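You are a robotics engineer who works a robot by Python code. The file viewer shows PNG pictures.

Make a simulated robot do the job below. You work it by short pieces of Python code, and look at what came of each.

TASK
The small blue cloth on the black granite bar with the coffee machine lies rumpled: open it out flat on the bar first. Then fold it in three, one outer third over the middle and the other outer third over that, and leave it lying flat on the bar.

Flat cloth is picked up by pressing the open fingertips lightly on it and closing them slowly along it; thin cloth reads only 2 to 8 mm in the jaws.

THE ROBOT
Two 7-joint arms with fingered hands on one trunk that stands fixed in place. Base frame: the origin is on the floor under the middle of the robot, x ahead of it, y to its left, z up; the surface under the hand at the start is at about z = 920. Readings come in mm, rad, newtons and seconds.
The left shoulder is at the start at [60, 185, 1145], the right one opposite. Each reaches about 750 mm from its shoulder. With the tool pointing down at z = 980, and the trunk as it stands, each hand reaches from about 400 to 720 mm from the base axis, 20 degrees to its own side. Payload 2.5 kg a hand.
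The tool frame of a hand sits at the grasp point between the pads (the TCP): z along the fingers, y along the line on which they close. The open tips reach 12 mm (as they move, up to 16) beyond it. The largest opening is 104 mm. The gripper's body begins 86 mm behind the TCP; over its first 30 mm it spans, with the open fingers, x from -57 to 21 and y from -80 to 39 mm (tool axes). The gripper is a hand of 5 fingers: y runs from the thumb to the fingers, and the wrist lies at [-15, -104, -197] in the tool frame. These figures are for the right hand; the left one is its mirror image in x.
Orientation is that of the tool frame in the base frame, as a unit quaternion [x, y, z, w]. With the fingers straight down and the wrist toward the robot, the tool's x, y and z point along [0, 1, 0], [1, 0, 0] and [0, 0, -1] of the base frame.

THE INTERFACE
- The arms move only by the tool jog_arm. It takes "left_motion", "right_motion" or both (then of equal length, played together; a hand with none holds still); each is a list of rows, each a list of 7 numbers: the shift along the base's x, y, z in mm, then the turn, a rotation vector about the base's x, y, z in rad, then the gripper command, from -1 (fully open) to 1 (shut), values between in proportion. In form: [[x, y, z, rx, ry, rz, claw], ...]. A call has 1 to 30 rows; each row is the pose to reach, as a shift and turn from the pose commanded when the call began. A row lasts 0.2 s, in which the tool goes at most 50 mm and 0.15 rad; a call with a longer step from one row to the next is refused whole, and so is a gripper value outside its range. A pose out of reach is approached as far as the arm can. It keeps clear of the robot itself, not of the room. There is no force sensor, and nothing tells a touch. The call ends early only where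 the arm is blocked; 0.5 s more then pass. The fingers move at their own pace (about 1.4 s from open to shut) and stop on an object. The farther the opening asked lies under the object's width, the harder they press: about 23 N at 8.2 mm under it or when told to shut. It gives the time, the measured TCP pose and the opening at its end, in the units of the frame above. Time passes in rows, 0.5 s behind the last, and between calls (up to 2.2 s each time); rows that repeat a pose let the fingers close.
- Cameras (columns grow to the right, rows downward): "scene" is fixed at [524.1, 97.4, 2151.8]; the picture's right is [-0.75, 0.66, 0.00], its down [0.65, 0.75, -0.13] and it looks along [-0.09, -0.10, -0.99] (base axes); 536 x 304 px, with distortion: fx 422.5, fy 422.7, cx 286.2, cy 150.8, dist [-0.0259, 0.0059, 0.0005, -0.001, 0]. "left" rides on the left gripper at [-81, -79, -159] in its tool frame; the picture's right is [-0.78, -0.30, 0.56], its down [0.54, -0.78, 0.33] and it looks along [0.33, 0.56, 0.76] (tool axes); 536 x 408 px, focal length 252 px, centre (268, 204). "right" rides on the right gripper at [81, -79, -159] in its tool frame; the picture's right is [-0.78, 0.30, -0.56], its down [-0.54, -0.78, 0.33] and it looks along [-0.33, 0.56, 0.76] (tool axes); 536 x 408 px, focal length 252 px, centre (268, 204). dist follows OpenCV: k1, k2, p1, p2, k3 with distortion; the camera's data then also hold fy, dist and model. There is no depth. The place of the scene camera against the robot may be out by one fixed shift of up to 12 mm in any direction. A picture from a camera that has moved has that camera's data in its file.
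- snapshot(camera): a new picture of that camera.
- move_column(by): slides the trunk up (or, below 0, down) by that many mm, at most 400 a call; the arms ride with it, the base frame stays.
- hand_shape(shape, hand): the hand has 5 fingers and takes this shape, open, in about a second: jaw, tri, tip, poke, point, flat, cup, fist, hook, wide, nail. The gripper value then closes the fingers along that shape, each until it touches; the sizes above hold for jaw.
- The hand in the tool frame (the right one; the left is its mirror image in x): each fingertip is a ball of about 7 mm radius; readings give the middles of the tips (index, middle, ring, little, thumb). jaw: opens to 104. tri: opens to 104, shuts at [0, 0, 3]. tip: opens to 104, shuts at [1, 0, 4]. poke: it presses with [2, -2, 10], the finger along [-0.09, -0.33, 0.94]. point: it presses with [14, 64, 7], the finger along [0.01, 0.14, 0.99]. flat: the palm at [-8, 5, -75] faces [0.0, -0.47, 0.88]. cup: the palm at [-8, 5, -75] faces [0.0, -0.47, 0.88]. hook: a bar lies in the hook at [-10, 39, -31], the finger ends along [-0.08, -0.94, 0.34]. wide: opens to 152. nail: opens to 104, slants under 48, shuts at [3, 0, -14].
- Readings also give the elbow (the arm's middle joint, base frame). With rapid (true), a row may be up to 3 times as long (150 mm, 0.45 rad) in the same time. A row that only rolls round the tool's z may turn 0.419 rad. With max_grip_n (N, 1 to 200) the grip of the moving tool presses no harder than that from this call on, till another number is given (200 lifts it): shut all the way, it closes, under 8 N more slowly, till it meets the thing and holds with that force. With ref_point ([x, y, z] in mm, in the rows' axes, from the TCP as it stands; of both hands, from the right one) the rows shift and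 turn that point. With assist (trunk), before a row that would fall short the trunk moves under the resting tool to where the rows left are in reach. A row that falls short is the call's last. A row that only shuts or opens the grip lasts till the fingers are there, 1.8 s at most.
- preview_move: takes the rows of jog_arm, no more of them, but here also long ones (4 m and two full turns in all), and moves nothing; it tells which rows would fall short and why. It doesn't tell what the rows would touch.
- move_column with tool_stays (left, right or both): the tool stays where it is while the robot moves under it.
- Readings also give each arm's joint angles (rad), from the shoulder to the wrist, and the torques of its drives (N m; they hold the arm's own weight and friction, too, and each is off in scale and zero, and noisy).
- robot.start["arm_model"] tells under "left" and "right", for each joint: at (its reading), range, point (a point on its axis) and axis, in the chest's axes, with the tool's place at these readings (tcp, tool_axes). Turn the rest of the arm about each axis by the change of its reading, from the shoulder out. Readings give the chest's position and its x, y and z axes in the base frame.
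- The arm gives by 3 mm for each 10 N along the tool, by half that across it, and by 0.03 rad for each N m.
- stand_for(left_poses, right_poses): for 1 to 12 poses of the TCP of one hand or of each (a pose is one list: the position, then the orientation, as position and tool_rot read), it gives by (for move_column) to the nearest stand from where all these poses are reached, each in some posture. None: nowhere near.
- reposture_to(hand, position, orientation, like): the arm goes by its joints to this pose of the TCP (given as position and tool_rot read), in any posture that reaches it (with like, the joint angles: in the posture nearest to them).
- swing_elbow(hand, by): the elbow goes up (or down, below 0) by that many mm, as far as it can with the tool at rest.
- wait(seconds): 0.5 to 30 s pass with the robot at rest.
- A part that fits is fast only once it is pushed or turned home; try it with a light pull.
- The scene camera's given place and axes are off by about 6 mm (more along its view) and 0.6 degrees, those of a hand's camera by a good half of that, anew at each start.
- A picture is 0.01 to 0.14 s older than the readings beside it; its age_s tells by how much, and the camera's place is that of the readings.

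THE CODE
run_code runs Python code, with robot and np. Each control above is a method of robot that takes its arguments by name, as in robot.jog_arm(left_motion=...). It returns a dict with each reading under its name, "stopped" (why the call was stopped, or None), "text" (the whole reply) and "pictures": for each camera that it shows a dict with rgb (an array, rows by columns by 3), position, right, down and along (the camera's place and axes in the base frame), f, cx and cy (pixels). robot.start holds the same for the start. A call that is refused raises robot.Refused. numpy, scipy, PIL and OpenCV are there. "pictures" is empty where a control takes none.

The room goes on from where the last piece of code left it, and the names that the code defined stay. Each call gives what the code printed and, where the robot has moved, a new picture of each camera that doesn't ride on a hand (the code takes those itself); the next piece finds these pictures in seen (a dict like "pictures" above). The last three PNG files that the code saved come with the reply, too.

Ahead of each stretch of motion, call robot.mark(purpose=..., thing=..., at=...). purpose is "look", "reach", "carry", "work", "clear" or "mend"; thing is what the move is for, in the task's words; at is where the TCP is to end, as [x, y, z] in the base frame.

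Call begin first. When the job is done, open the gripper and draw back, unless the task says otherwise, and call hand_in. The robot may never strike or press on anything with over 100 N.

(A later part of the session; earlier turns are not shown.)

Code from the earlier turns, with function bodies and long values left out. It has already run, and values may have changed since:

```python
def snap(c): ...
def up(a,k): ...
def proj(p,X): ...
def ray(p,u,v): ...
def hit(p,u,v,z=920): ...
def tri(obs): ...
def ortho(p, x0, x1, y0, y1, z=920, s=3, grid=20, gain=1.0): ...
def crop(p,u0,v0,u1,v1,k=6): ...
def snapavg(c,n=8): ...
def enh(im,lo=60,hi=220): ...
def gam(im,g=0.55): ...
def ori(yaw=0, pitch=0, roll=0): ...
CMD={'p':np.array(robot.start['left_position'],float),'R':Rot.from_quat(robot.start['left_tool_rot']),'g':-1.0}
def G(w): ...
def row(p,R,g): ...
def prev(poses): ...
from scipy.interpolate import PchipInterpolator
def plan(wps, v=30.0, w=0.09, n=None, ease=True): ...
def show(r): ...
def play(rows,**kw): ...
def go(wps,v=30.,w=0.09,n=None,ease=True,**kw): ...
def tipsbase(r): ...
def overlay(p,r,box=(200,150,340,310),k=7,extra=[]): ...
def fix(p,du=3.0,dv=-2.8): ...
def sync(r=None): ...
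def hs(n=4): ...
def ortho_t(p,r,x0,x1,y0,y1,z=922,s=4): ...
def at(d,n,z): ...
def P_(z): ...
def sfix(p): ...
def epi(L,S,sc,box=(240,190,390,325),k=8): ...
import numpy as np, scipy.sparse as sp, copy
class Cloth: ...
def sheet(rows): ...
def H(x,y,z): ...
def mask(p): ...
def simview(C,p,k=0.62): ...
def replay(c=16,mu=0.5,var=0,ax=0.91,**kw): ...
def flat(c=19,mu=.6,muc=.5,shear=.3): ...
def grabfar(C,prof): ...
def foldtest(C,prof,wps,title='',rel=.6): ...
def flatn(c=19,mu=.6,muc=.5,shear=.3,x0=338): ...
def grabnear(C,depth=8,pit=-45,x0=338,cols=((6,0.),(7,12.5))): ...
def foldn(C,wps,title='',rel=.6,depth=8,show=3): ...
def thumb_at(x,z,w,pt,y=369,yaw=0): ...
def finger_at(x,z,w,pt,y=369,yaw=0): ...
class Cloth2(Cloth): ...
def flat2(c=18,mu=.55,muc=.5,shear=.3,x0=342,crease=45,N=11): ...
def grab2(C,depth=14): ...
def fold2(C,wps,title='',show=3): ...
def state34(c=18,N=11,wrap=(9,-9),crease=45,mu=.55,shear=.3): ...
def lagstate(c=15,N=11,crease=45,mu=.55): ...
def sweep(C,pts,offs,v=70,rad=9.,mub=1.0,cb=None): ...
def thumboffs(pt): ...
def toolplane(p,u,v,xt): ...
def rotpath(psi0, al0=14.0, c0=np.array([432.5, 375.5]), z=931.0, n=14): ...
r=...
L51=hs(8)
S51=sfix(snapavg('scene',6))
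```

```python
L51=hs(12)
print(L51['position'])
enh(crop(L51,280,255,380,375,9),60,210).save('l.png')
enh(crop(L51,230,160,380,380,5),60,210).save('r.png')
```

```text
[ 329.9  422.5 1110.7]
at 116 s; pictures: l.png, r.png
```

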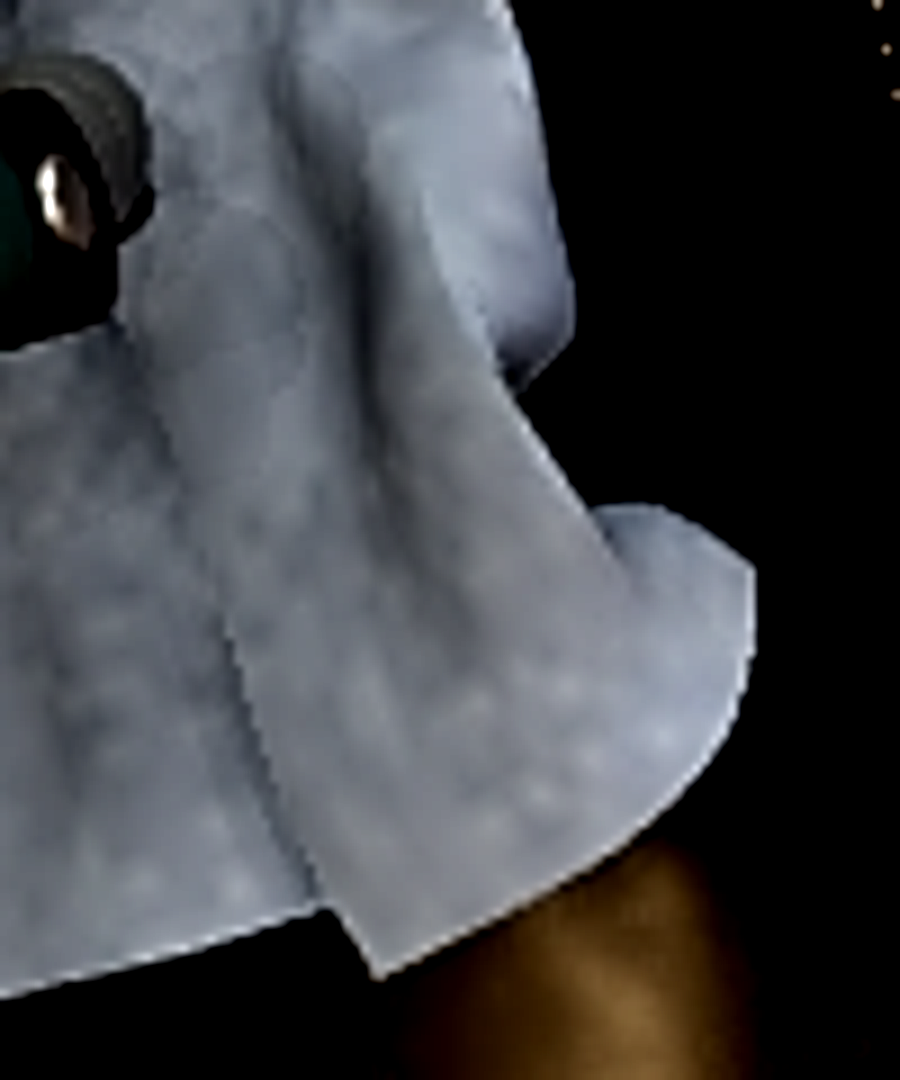

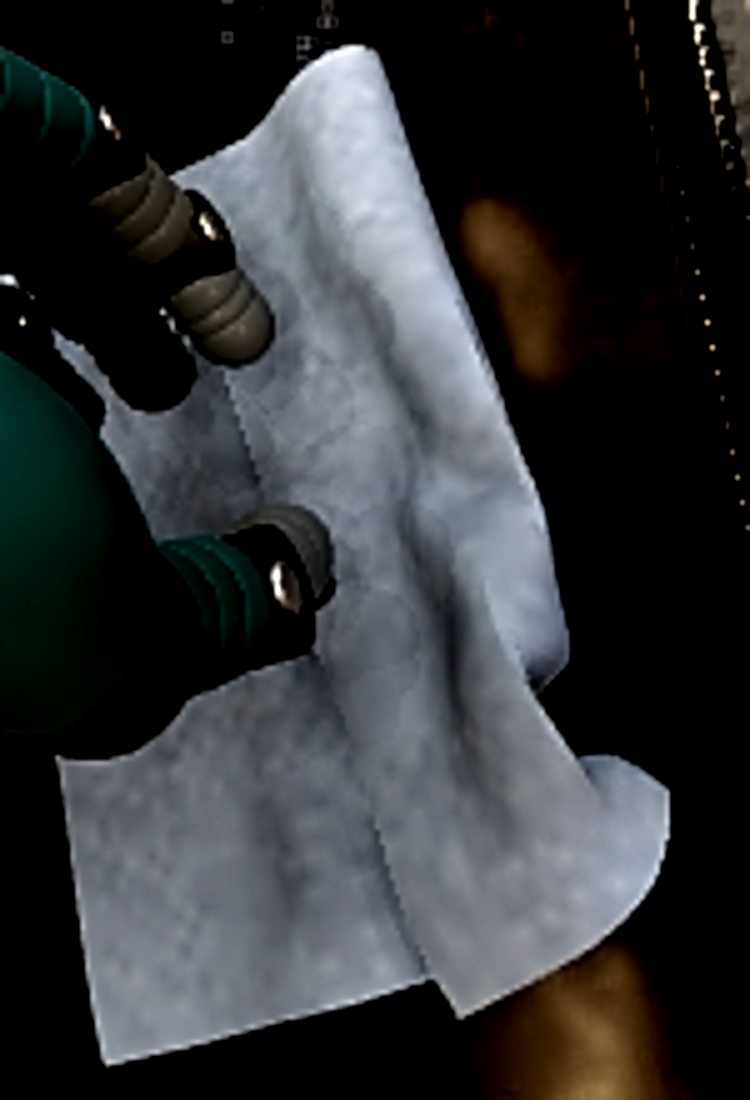

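```python
robot.mark(purpose='mend',thing='blue cloth: draw the dimple out of the first fold',at=[400,398,934])
r=go([finger_at(412.5,948,50,-0.3,y=365.5,yaw=-70),finger_at(412.5,937,53,-0.3,y=365.5,yaw=-70),finger_at(412.3,927,53,-0.3,y=365.5,yaw=-70)],v=10,w=0.1)
L52=hs(6); overlay(L52,r,box=(230,160,380,340),k=5).save('l.png'); ortho_t(L52,r,360,500,290,480,z=924,s=5).save('r.png')
```

```text
t 117.8 stop None pos [401.2, 396.6, 932.1] err [ 0.4 -0.4  1.5] roterr [ 0.004 -0.002  0.001] w 52.2
  tips [[-5.1, 32.5, 3.4], [11.0, 33.7, 3.8], [28.0, 34.0, 0.1], [42.9, 35.8, -12.0], [0.9, -33.8, 3.8]]
  tips base [[407.6, 364.3, 928.8], [423.1, 368.7, 928.4], [439.2, 374.3, 932.2], [453.7, 377.7, 944.3], [390.5, 428.7, 928.2]]
  q [-0.81, 1.85, 0.499, 1.278, 2.531, -1.248, -1.576] tau [4.89, 6.25, 3.82, -1.51, 0.54, 0.09, -0.11] elbow [132.4, 443.3, 1189.2]
at 118 s; pictures: scene, l.png, r.png
```

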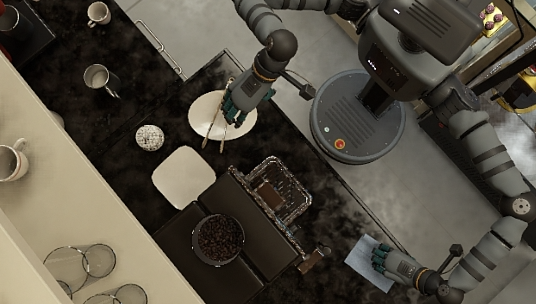

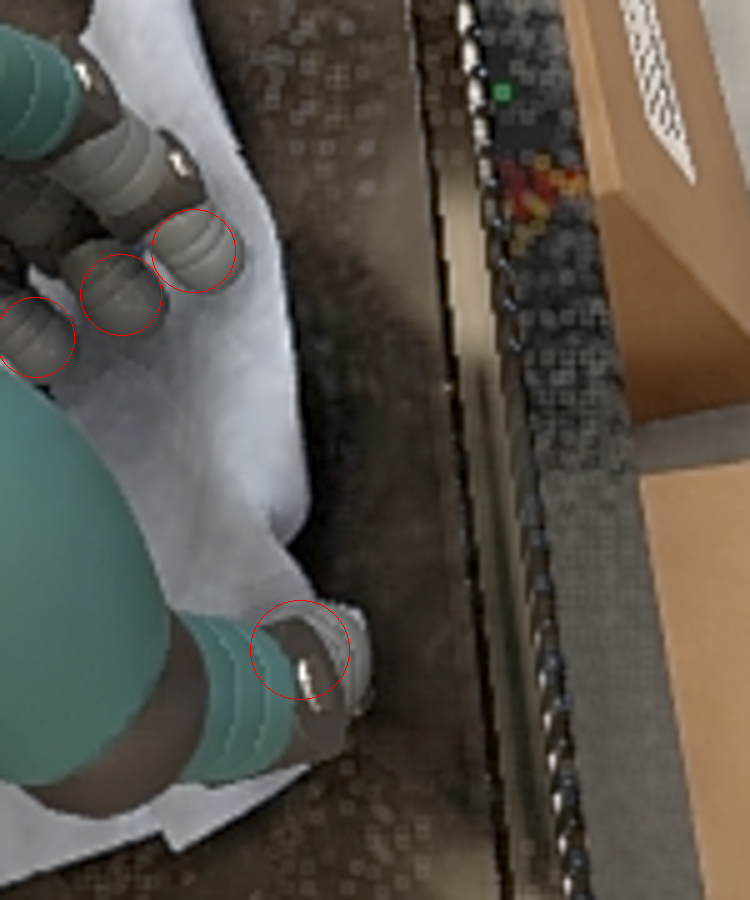

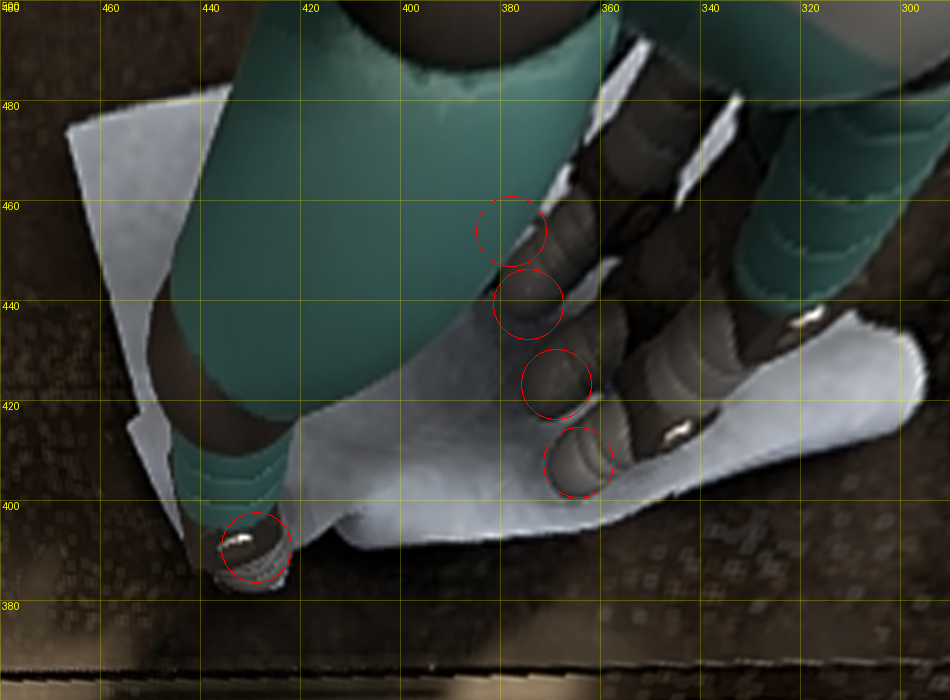

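```python
rows=[row(*finger_at(412.3,926.3,w,-0.3,y=365.5,yaw=yw)) for w,yw in [(57,-70.3),(61,-70.6),(66,-71)]]
r=play(rows)
L53=hs(6); overlay(L53,r,box=(230,160,380,340),k=5).save('l.png'); ortho_t(L53,r,360,500,290,480,z=924,s=5).save('r.png')
```

```text
t 118.8 stop None pos [400.2, 403.7, 933.0] err [0.9 0.4 3.1] roterr [-0.001  0.003  0.002] w 69.1
  tips [[-5.5, 41.2, 4.3], [11.4, 41.6, 4.6], [27.9, 40.8, -0.2], [42.7, 41.6, -12.0], [0.7, -44.3, 3.3]]
  tips base [[408.5, 362.9, 928.9], [424.6, 368.1, 928.6], [439.9, 374.3, 933.3], [454.2, 378.4, 945.1], [386.4, 445.8, 929.5]]
  q [-0.843, 1.864, 0.51, 1.23, 2.56, -1.281, -1.623] tau [4.74, 5.75, 3.78, -1.63, 0.46, 0.08, -0.13] elbow [137.4, 442.4, 1188.8]
at 120 s; pictures: scene, l.png, r.png
```

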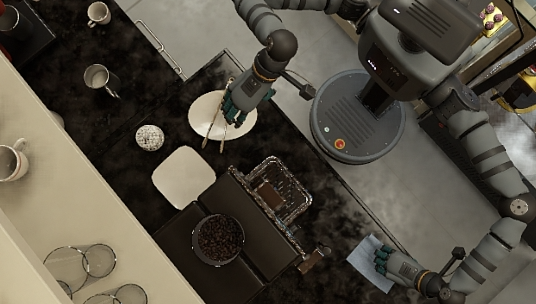

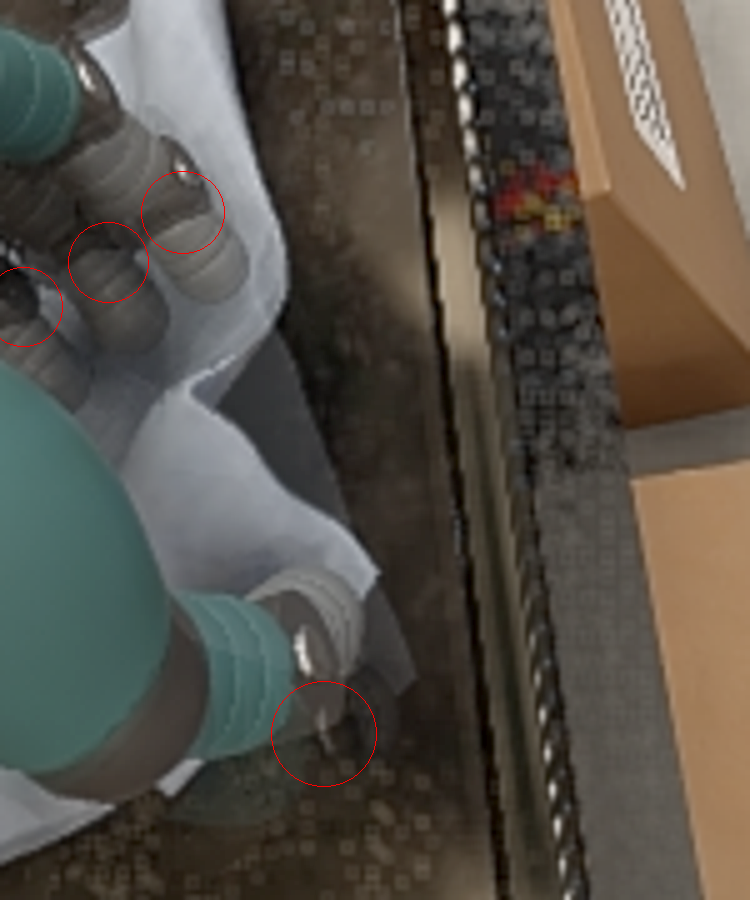

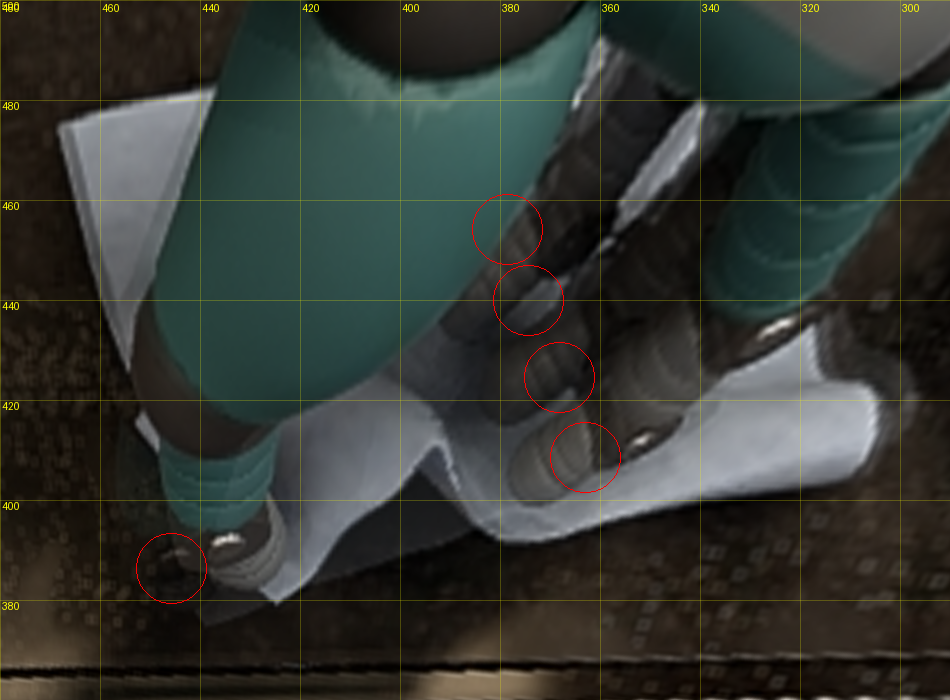

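```python
L54=hs(4); gam(crop(L54,230,160,380,340,5),0.8).save('l.png'); ortho(L54,360,500,290,480,z=924,s=5).save('r.png')
```

```text
at 120 s; pictures: l.png, r.png
```

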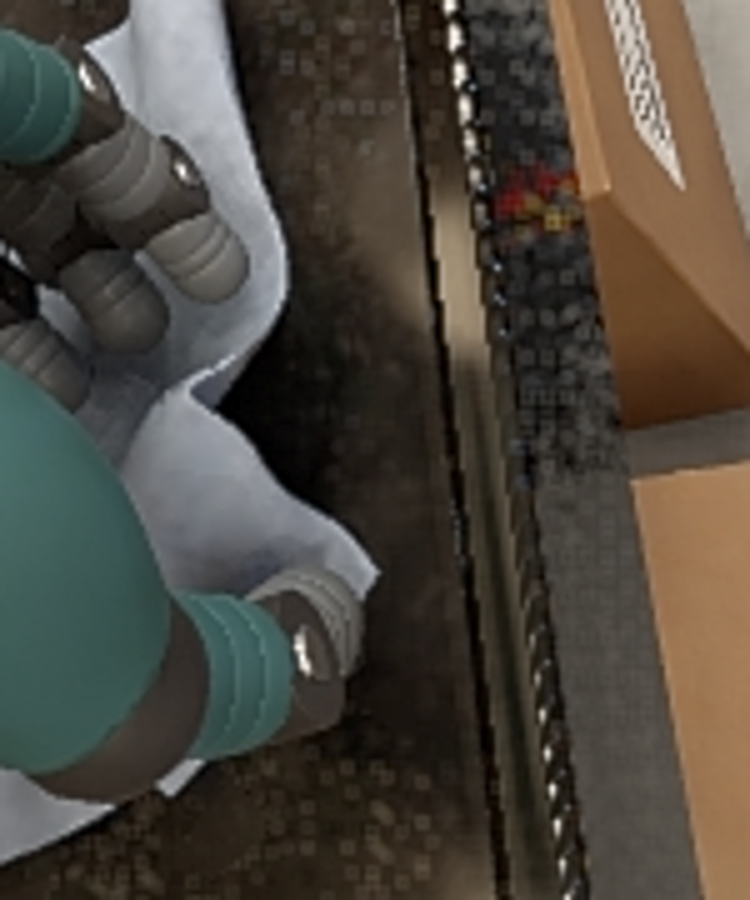

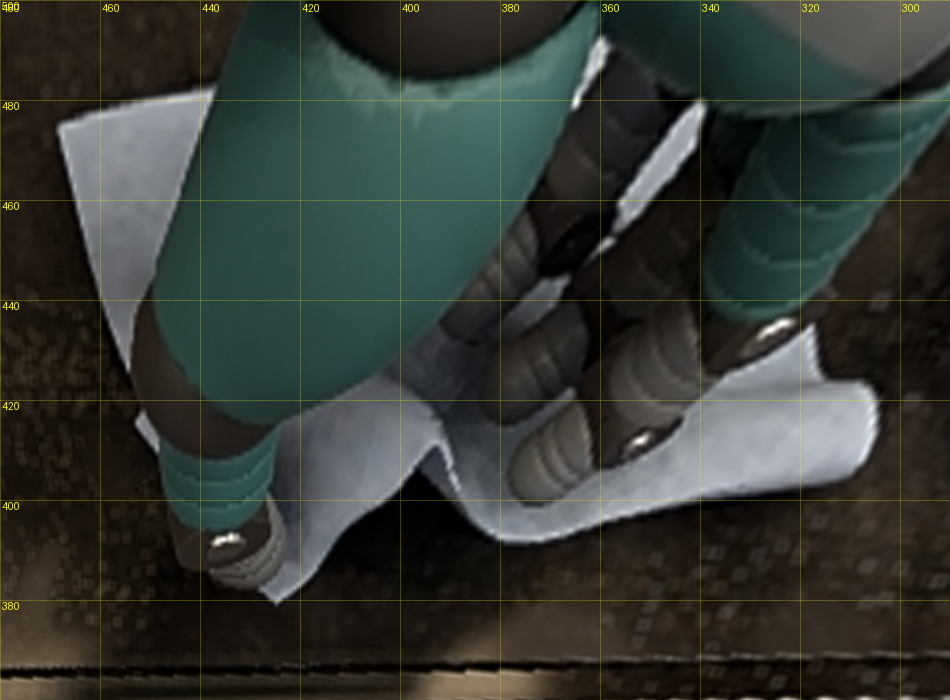

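```python
p0=CMD['p'].copy(); R0_=CMD['R']
rows=[row(p0,R0_,G(70)),row(p0+[0,0,1.5],R0_,G(74)),row(p0+[0,0,10],R0_,G(74)),row(p0+[3,-2,22],R0_,G(72)),
      row((412,396,957),ori(-70.5,0),G(58)),row((423,386,957),ori(-70,0),G(44)),row((430,378,954),ori(-70,0),G(32)),row((432.5,375.5,952),ori(-70,0),G(25))]
r=play(rows)
L55=hs(8); S55=sfix(snapavg('scene',6))
enh(crop(L55,230,160,380,380,5),60,210).save('l.png'); ortho_t(L55,r,360,530,280,480,z=924,s=5).save('r.png'); enh(ortho(S55,360,530,280,480,z=924,s=5,grid=20),30,160).save('s.png')
```

```text
t 122.3 stop None pos [432.8, 376.8, 953.3] err [0.3 1.3 1.3] roterr [-0.004  0.001 -0.001] w 26.8
  tips [[-5.8, 20.3, 3.4], [10.8, 20.3, 3.9], [27.1, 19.7, 0.5], [43.0, 22.3, -12.0], [-0.1, -21.6, 2.9]]
  tips base [[434.3, 355.7, 950.0], [449.9, 361.4, 949.4], [465.0, 367.5, 952.8], [480.8, 370.5, 965.3], [425.3, 397.1, 950.3]]
  q [-0.89, 1.983, 0.559, 1.208, 2.625, -1.246, -1.55] tau [8.16, 4.9, 4.6, -1.69, 0.62, 0.05, -0.03] elbow [161.3, 428.5, 1205.1]
at 122 s; pictures: scene, l.png, r.png, s.png
```

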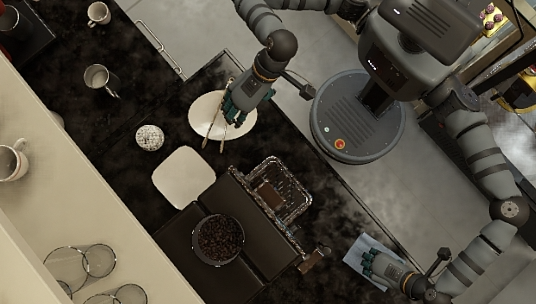

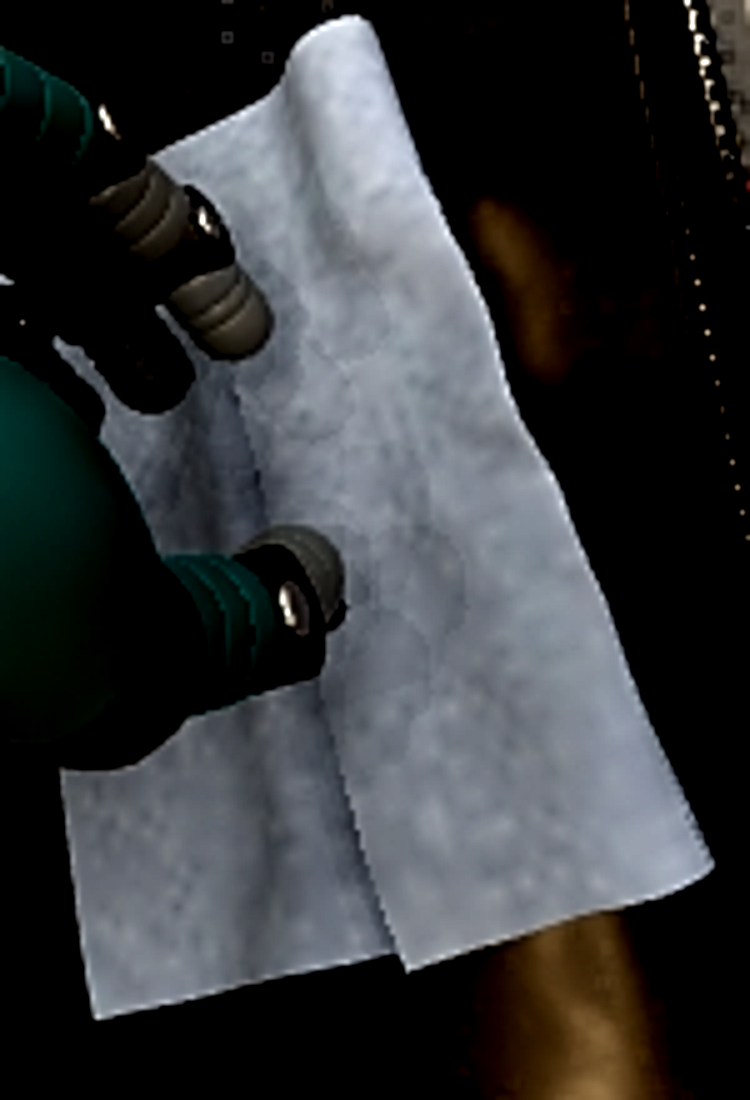

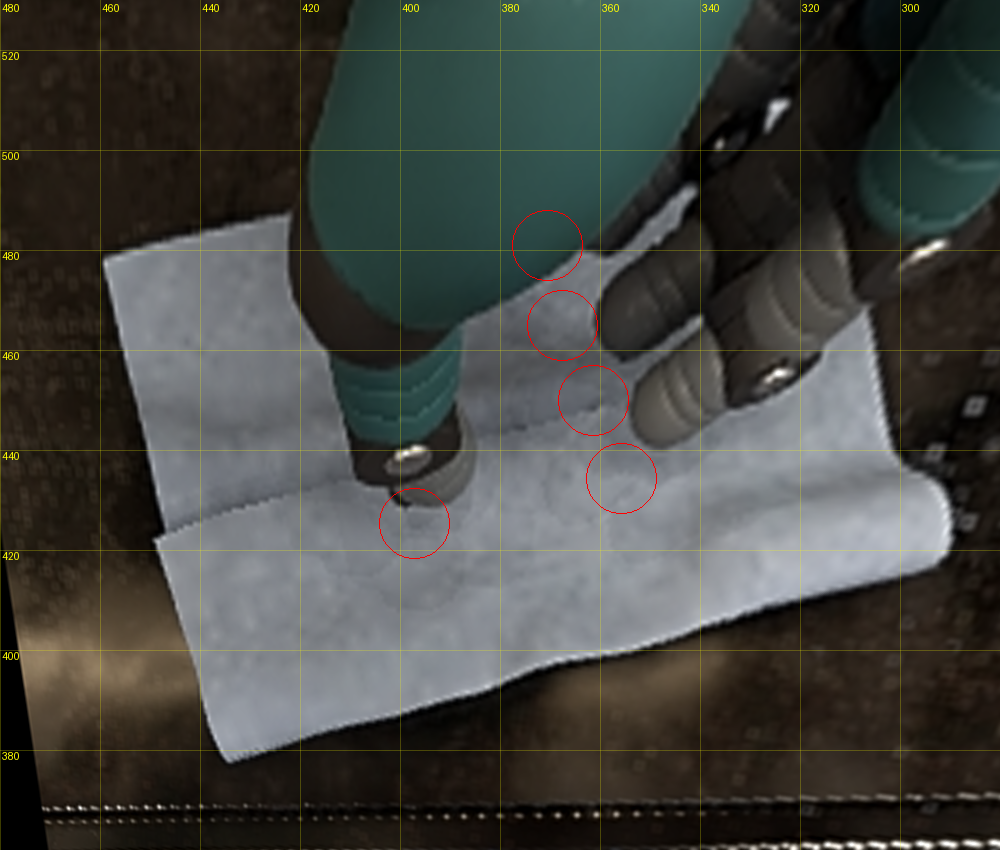

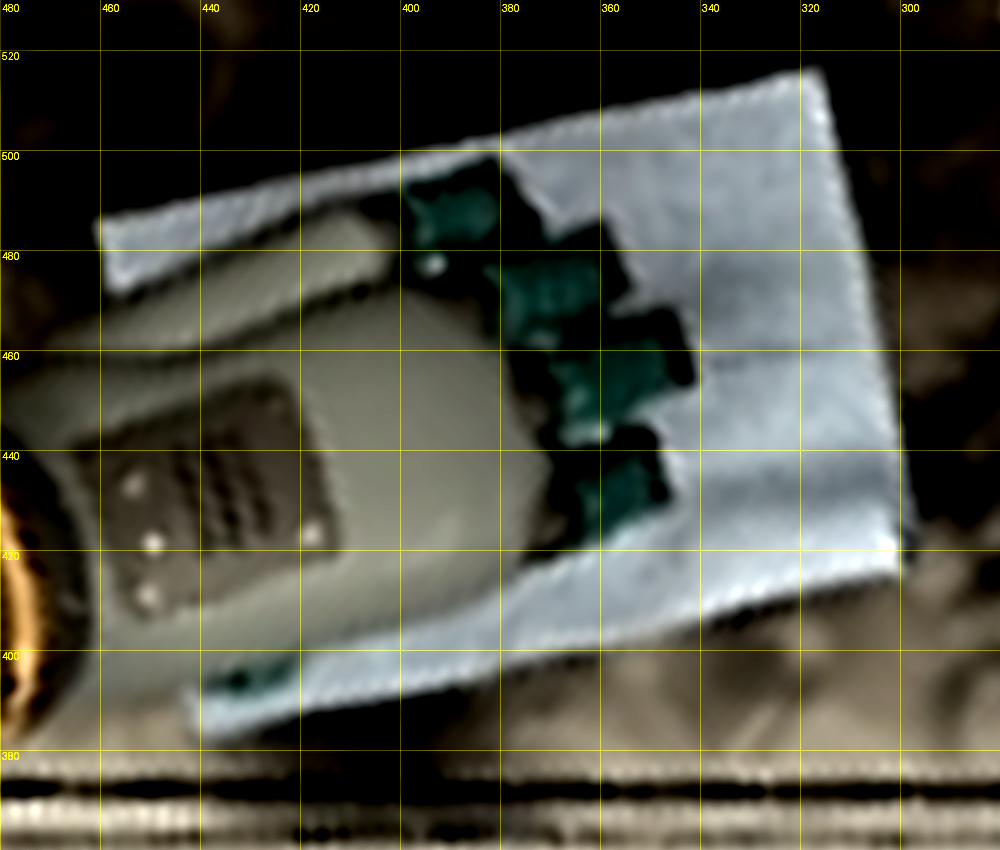

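```python
robot.mark(purpose='work',thing="blue cloth: slide it half round so that its other outer third overhangs the bar's edge",at=[411,372,933])
AL0=12.2
def rp(al,z=929.6):
    x=PchipInterpolator([AL0,60,90,130,156,168,180],[432.5,431,430,436,431,421,410.7])(al)
    y=375.5+(372-375.5)*(al-AL0)/(180-AL0)
    return (np.array([float(x),y,z]),ori(-70+al-AL0,-1,1),G(25))
rows=[row(*rp(AL0,z)) for z in (946,938,932,929.6)]
als=[AL0+d for d in (2,6.5,13,20.5,28,35.5,43,50.5,58,65.5,73,80,85,87.8)]
rows+=[row(*rp(a)) for a in als]
r=play(rows)
L56=hs(4); S56=sfix(snapavg('scene',4))
up(L56['rgb'],2).save('l.png'); ortho_t(L56,r,320,530,280,480,z=923,s=4).save('r.png'); enh(ortho(S56,320,530,280,480,z=923,s=4,grid=20),30,200).save('s.png')
```

```text
t 126.5 stop None pos [431.1, 374.1, 933.8] err [0.2 0.4 4.2] roterr [0.003 0.001 0.002] w 26.2
  tips [[-6.5, 18.5, 3.8], [11.0, 18.7, 3.6], [27.1, 19.7, 0.5], [43.0, 22.3, -12.0], [-1.4, -21.6, 3.1]]
  tips base [[450.7, 373.7, 930.2], [445.5, 390.4, 930.8], [441.5, 405.9, 934.2], [439.0, 421.6, 947.1], [411.0, 366.2, 930.3]]
  q [-0.293, 2.089, -0.115, 2.035, 1.072, -0.625, 1.307] tau [4.45, 6.49, 3.0, -1.5, -0.23, 0.14, -0.01] elbow [113.8, 422.5, 1267.1]
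at 126 s; pictures: scene, l.png, r.png, s.png
```

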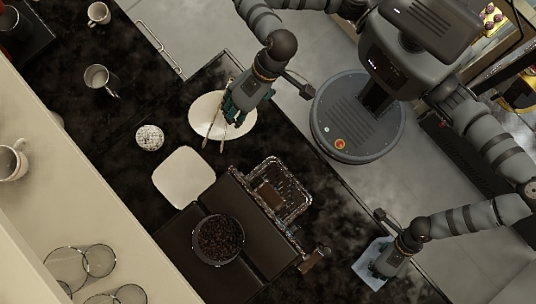

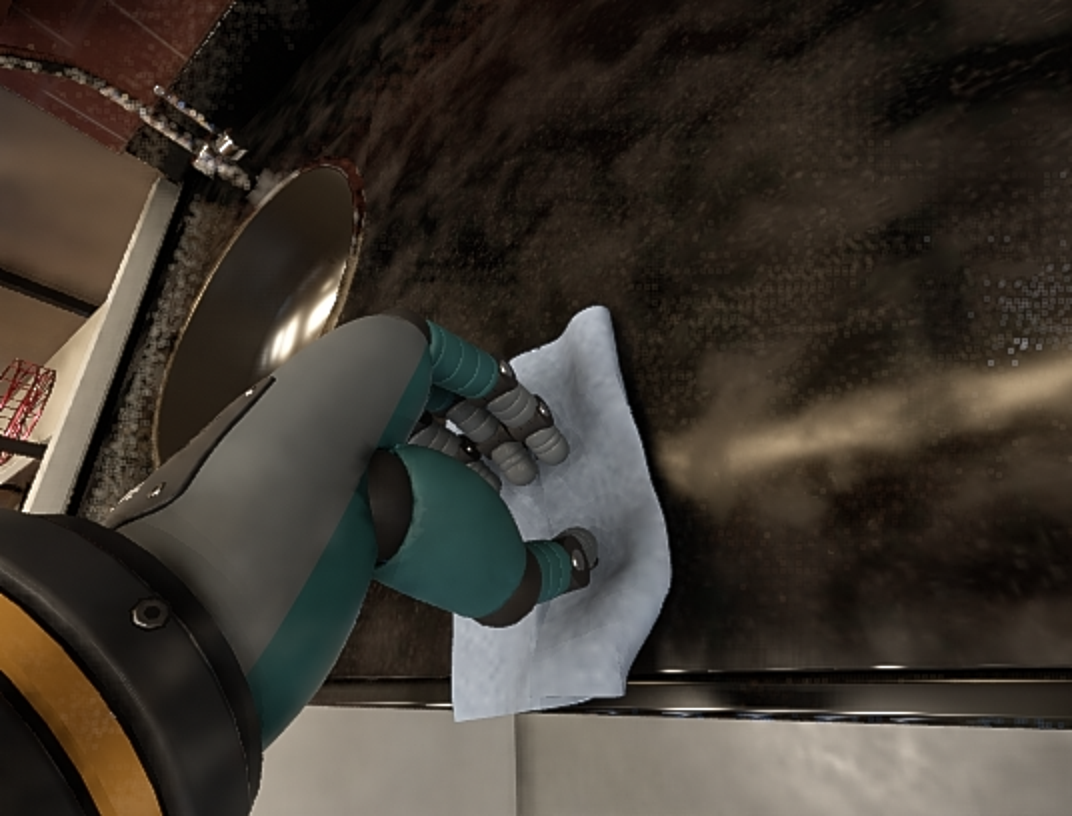

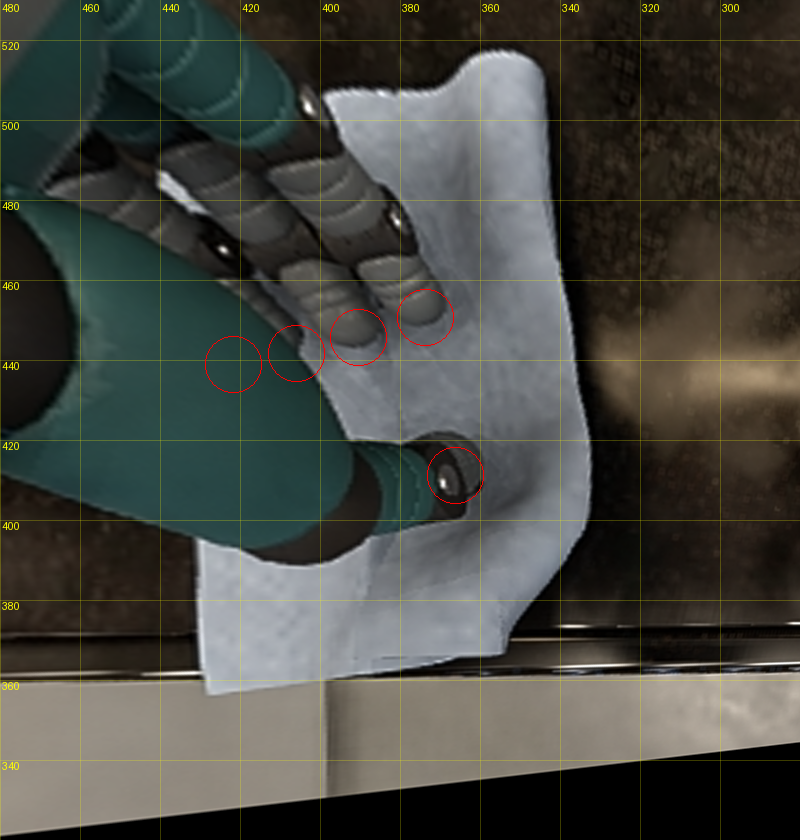

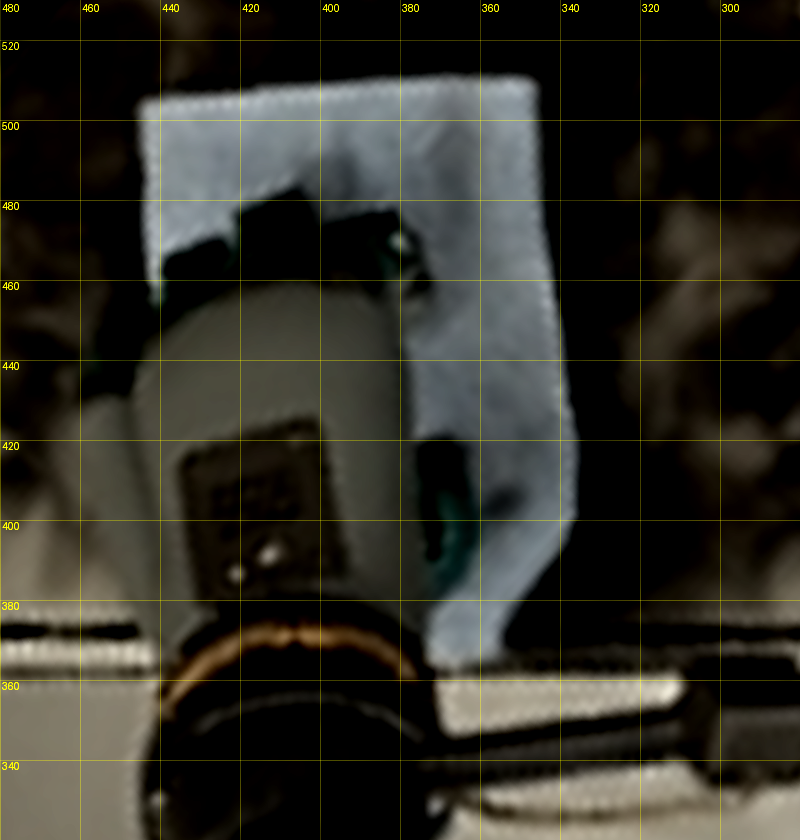

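```python
L56=hs(12); S56=sfix(snapavg('scene',10))
print(L56['position'])
enh(crop(L56,215,255,345,370,8),50,215).save('l.png')
enh(ortho(L56,345,445,315,440,z=923,s=8,grid=10),50,215).save('r.png')
enh(ortho(S56,345,445,315,440,z=923,s=8,grid=10),20,150).save('s.png')
```

```text
[ 382.3  268.4 1088.3]
at 126 s; pictures: l.png, r.png, s.png
```

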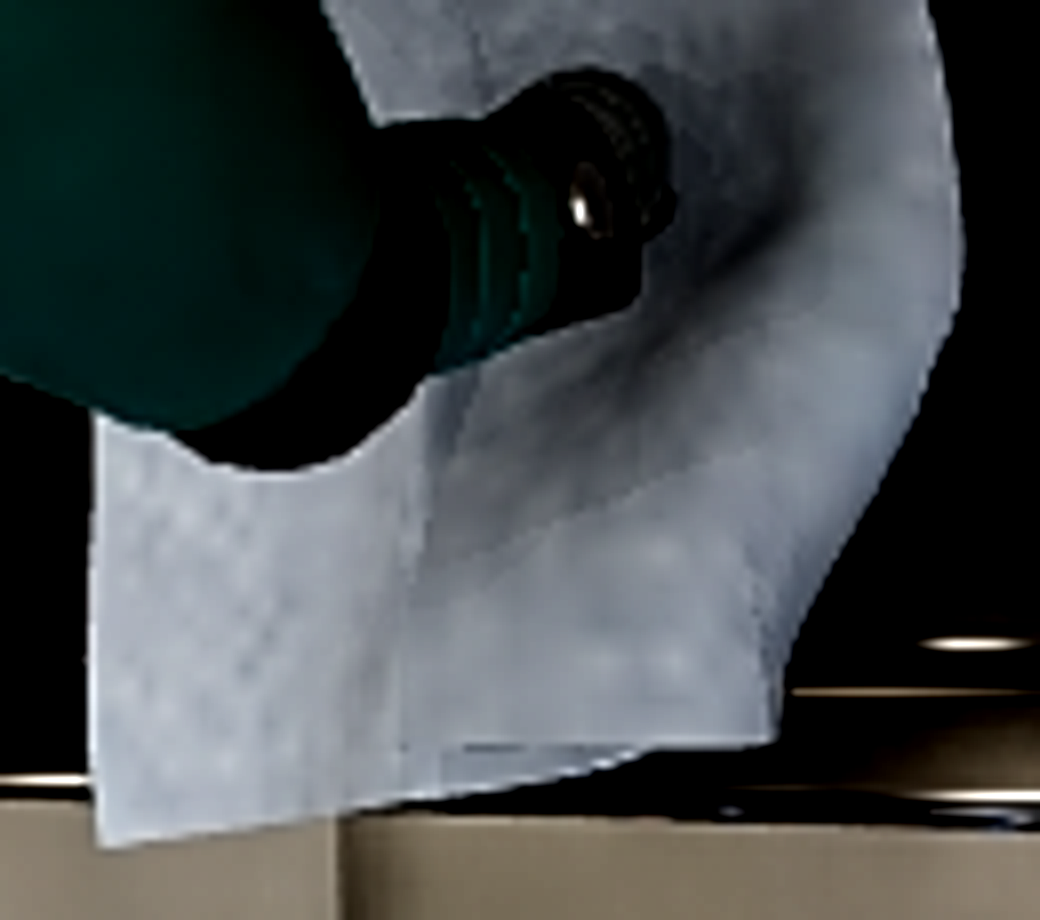

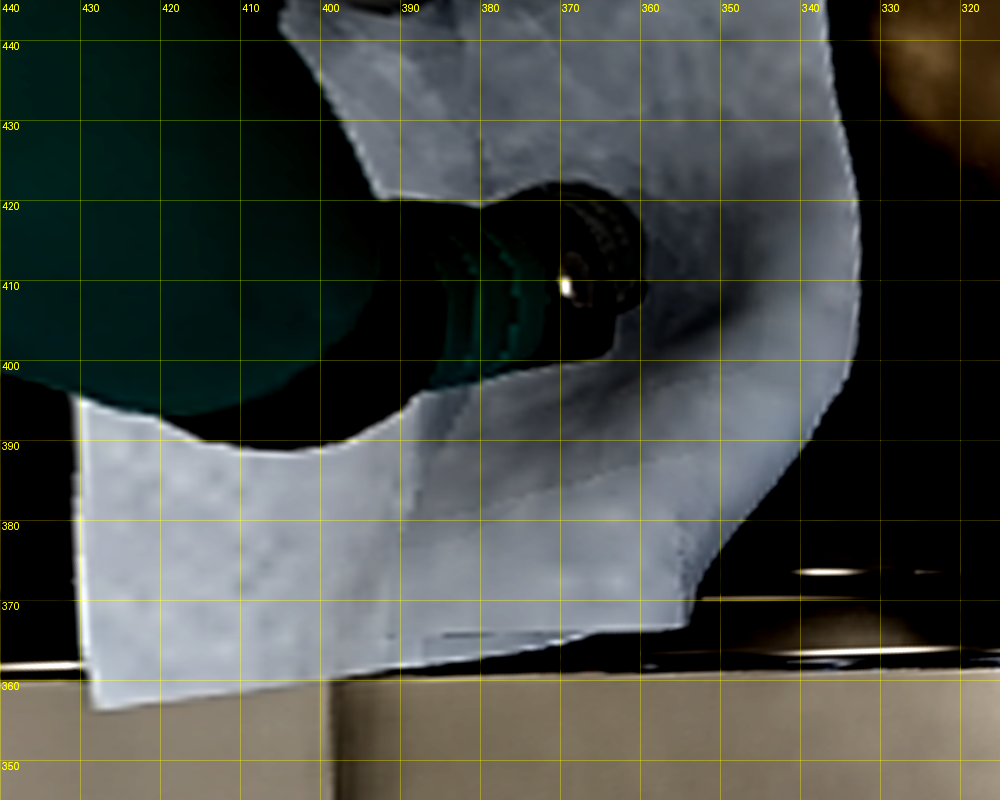

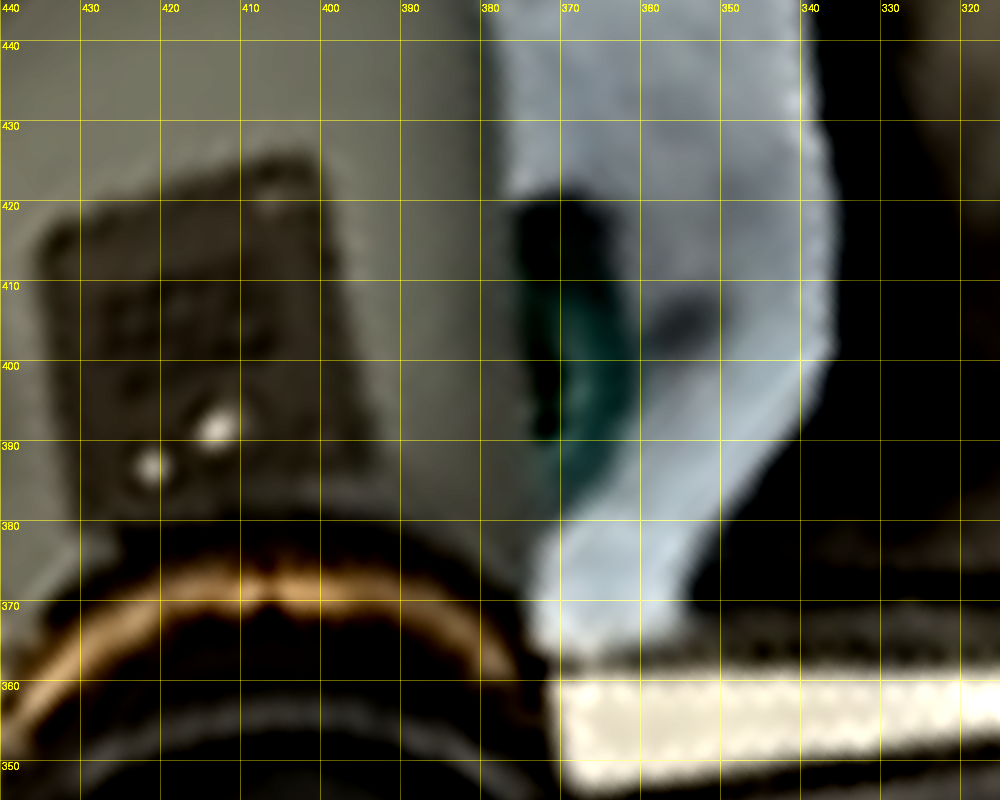

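```python
robot.mark(purpose='mend',thing="blue cloth: unroll the fold's end caught in the seam",at=[438,412,933])
p0=CMD['p'].copy()
r=go([(p0+[7,38,0],CMD['R'],CMD['g'])],v=12)
L57=hs(6)
enh(crop(L57,205,140,365,375,4),50,215).save('l.png'); ortho_t(L57,r,330,530,320,500,z=923,s=5).save('r.png')
```

```text
t 127.8 stop None pos [437.7, 411.8, 933.1] err [-0.2  0.1  3.5] roterr [-0.  0.  0.] w 24.9
  tips [[-5.7, 19.8, 3.8], [11.0, 18.7, 3.6], [27.1, 19.7, 0.5], [43.0, 22.3, -12.0], [-0.2, -20.1, 3.7]]
  tips base [[458.3, 412.5, 929.5], [452.2, 428.1, 930.0], [448.2, 443.6, 933.4], [445.6, 459.3, 946.2], [418.7, 405.5, 929.1]]
  q [-0.276, 2.094, -0.194, 1.902, 1.215, -0.51, 1.117] tau [5.39, 6.35, 3.28, -1.79, -0.39, 0.05, -0.05] elbow [116.4, 421.4, 1264.9]
at 128 s; pictures: scene, l.png, r.png
```

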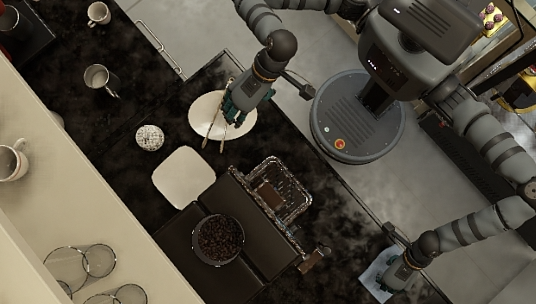

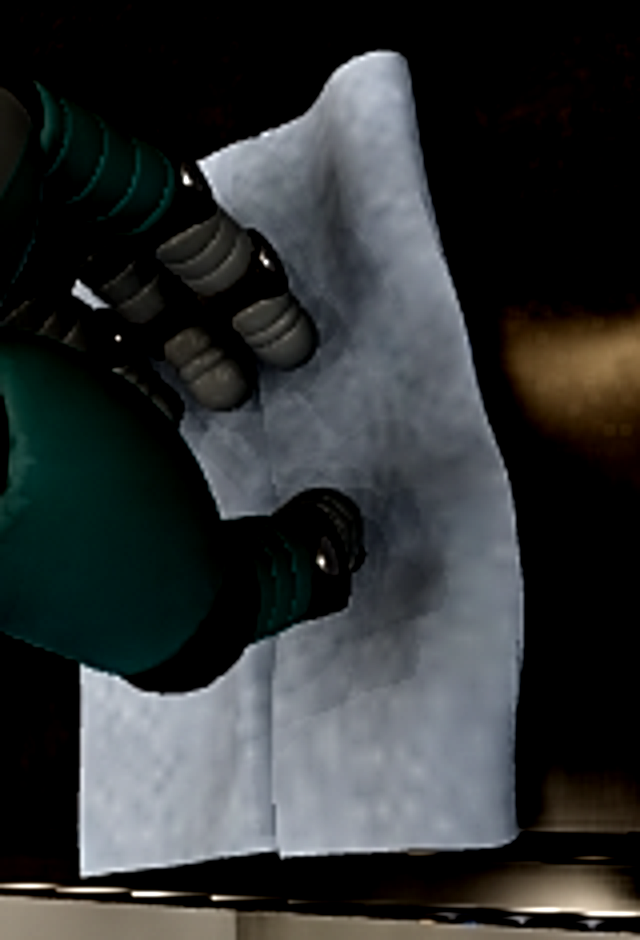

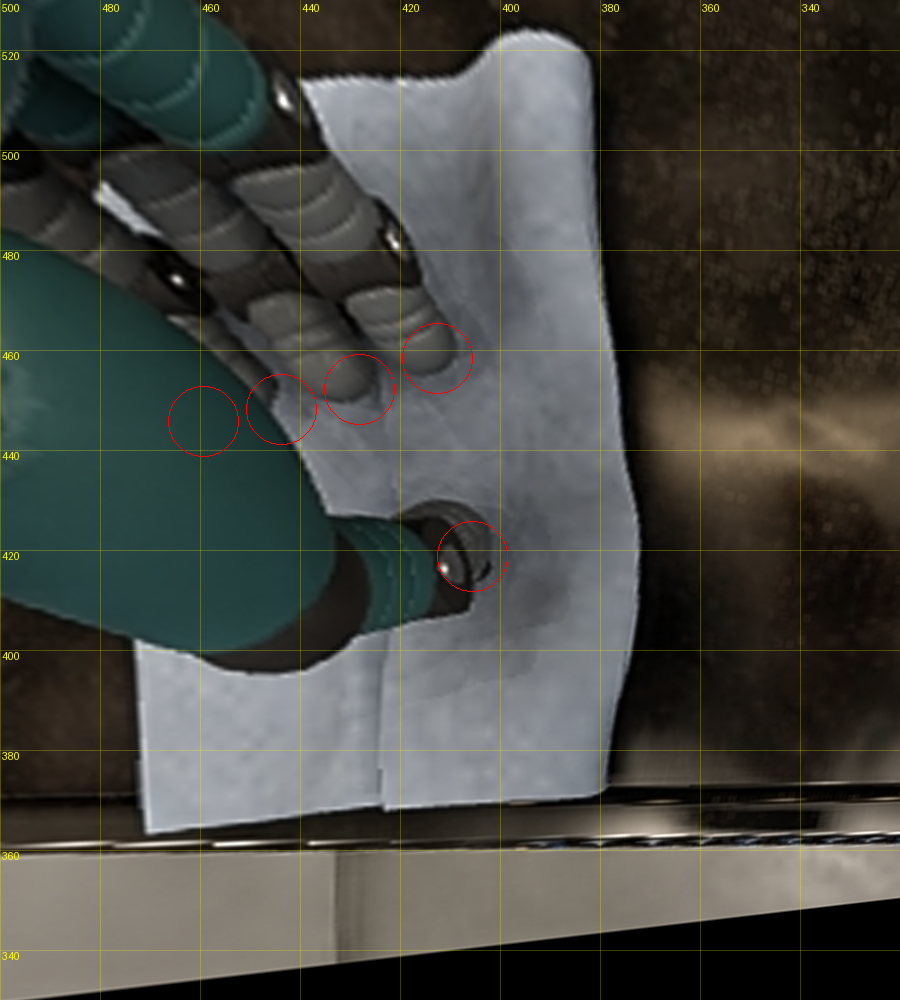

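```python
S57=sfix(snapavg('scene',8)); enh(ortho(S57,330,530,320,500,z=923,s=5,grid=20),20,170).save('s.png')
robot.mark(purpose='work',thing="blue cloth: slide it on round until its free third overhangs the bar's edge",at=[410,390,933])
A=[95,103,112,130,156,168,180]
fx=PchipInterpolator(A,[437.9,443,446,442,431,420,410]); fy=PchipInterpolator(A,[411.7,418,418,409,398,393,390])
def rp2(al,z=929.8): return (np.array([float(fx(al)),float(fy(al)),z]),ori(17.8+al-95,-1,1),G(25))
als=[97,101.5,108,115.5,123,130.5,138,145.5,153,160,166,171,175,178,179]
rows=[row(*rp2(a)) for a in als]
print(robot.preview_move(left_motion=rows)['text'])
```

```text
every row is in reach
left fingertips at the last pose, as now bent (base frame): [[412.0, 412.0, 927.0], [396.0, 407.0, 928.0], [379.0, 405.0, 931.0], [364.0, 403.0, 944.0], [414.0, 371.0, 929.0]]
at 128 s; pictures: scene, s.png
```

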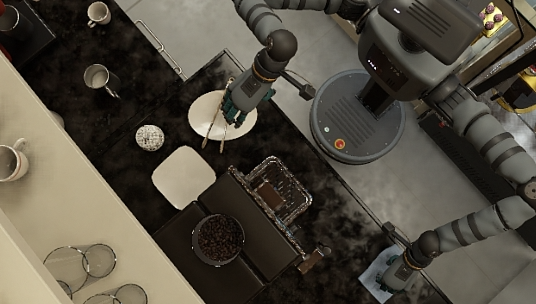

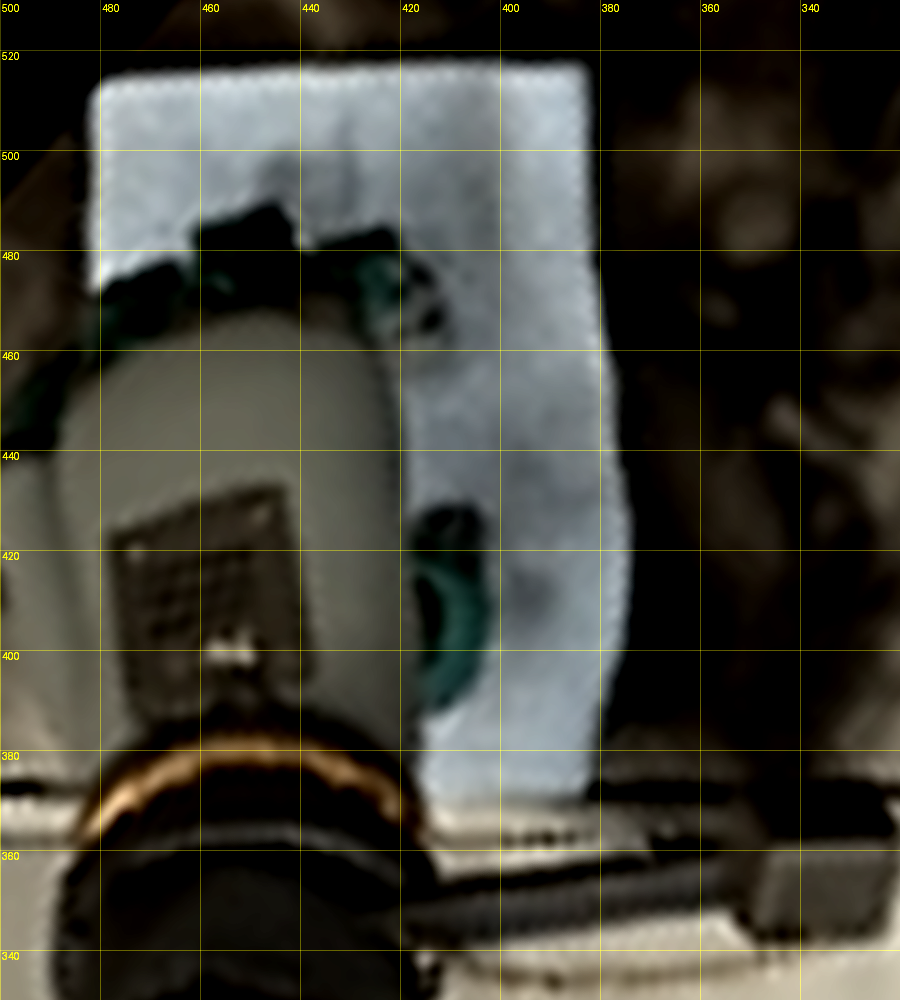

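```python
rows=[row(*rp2(a)) for a in [97,101.5,108,115.5,123,130.5,138,145.5,152.5,158,161]]
r=play(rows)
L58=hs(4); S58=sfix(snapavg('scene',6))
up(L58['rgb'],2).save('l.png'); ortho_t(L58,r,320,500,290,500,z=923,s=4).save('r.png'); enh(ortho(S58,320,500,290,500,z=923,s=4,grid=20),20,220).save('s.png')
```

```text
t 130.7 stop None pos [426.7, 396.7, 933.9] err [-0.2  0.9  4.1] roterr [ 0.005 -0.005 -0.004] w 22.4
  tips [[-7.1, 19.1, 5.1], [11.0, 18.7, 3.6], [27.1, 19.7, 0.5], [43.0, 22.3, -12.0], [-1.0, -20.1, 3.8]]
  tips base [[435.8, 415.0, 929.2], [417.8, 416.6, 930.9], [402.0, 419.3, 934.2], [386.6, 423.4, 947.0], [425.4, 376.7, 929.6]]
  q [-0.745, 2.347, 0.314, 1.817, 1.428, -1.295, 2.246] tau [6.3, 3.79, 2.37, -0.95, 0.18, -0.23, -0.07] elbow [203.7, 373.8, 1270.9]
at 131 s; pictures: scene, l.png, r.png, s.png
```

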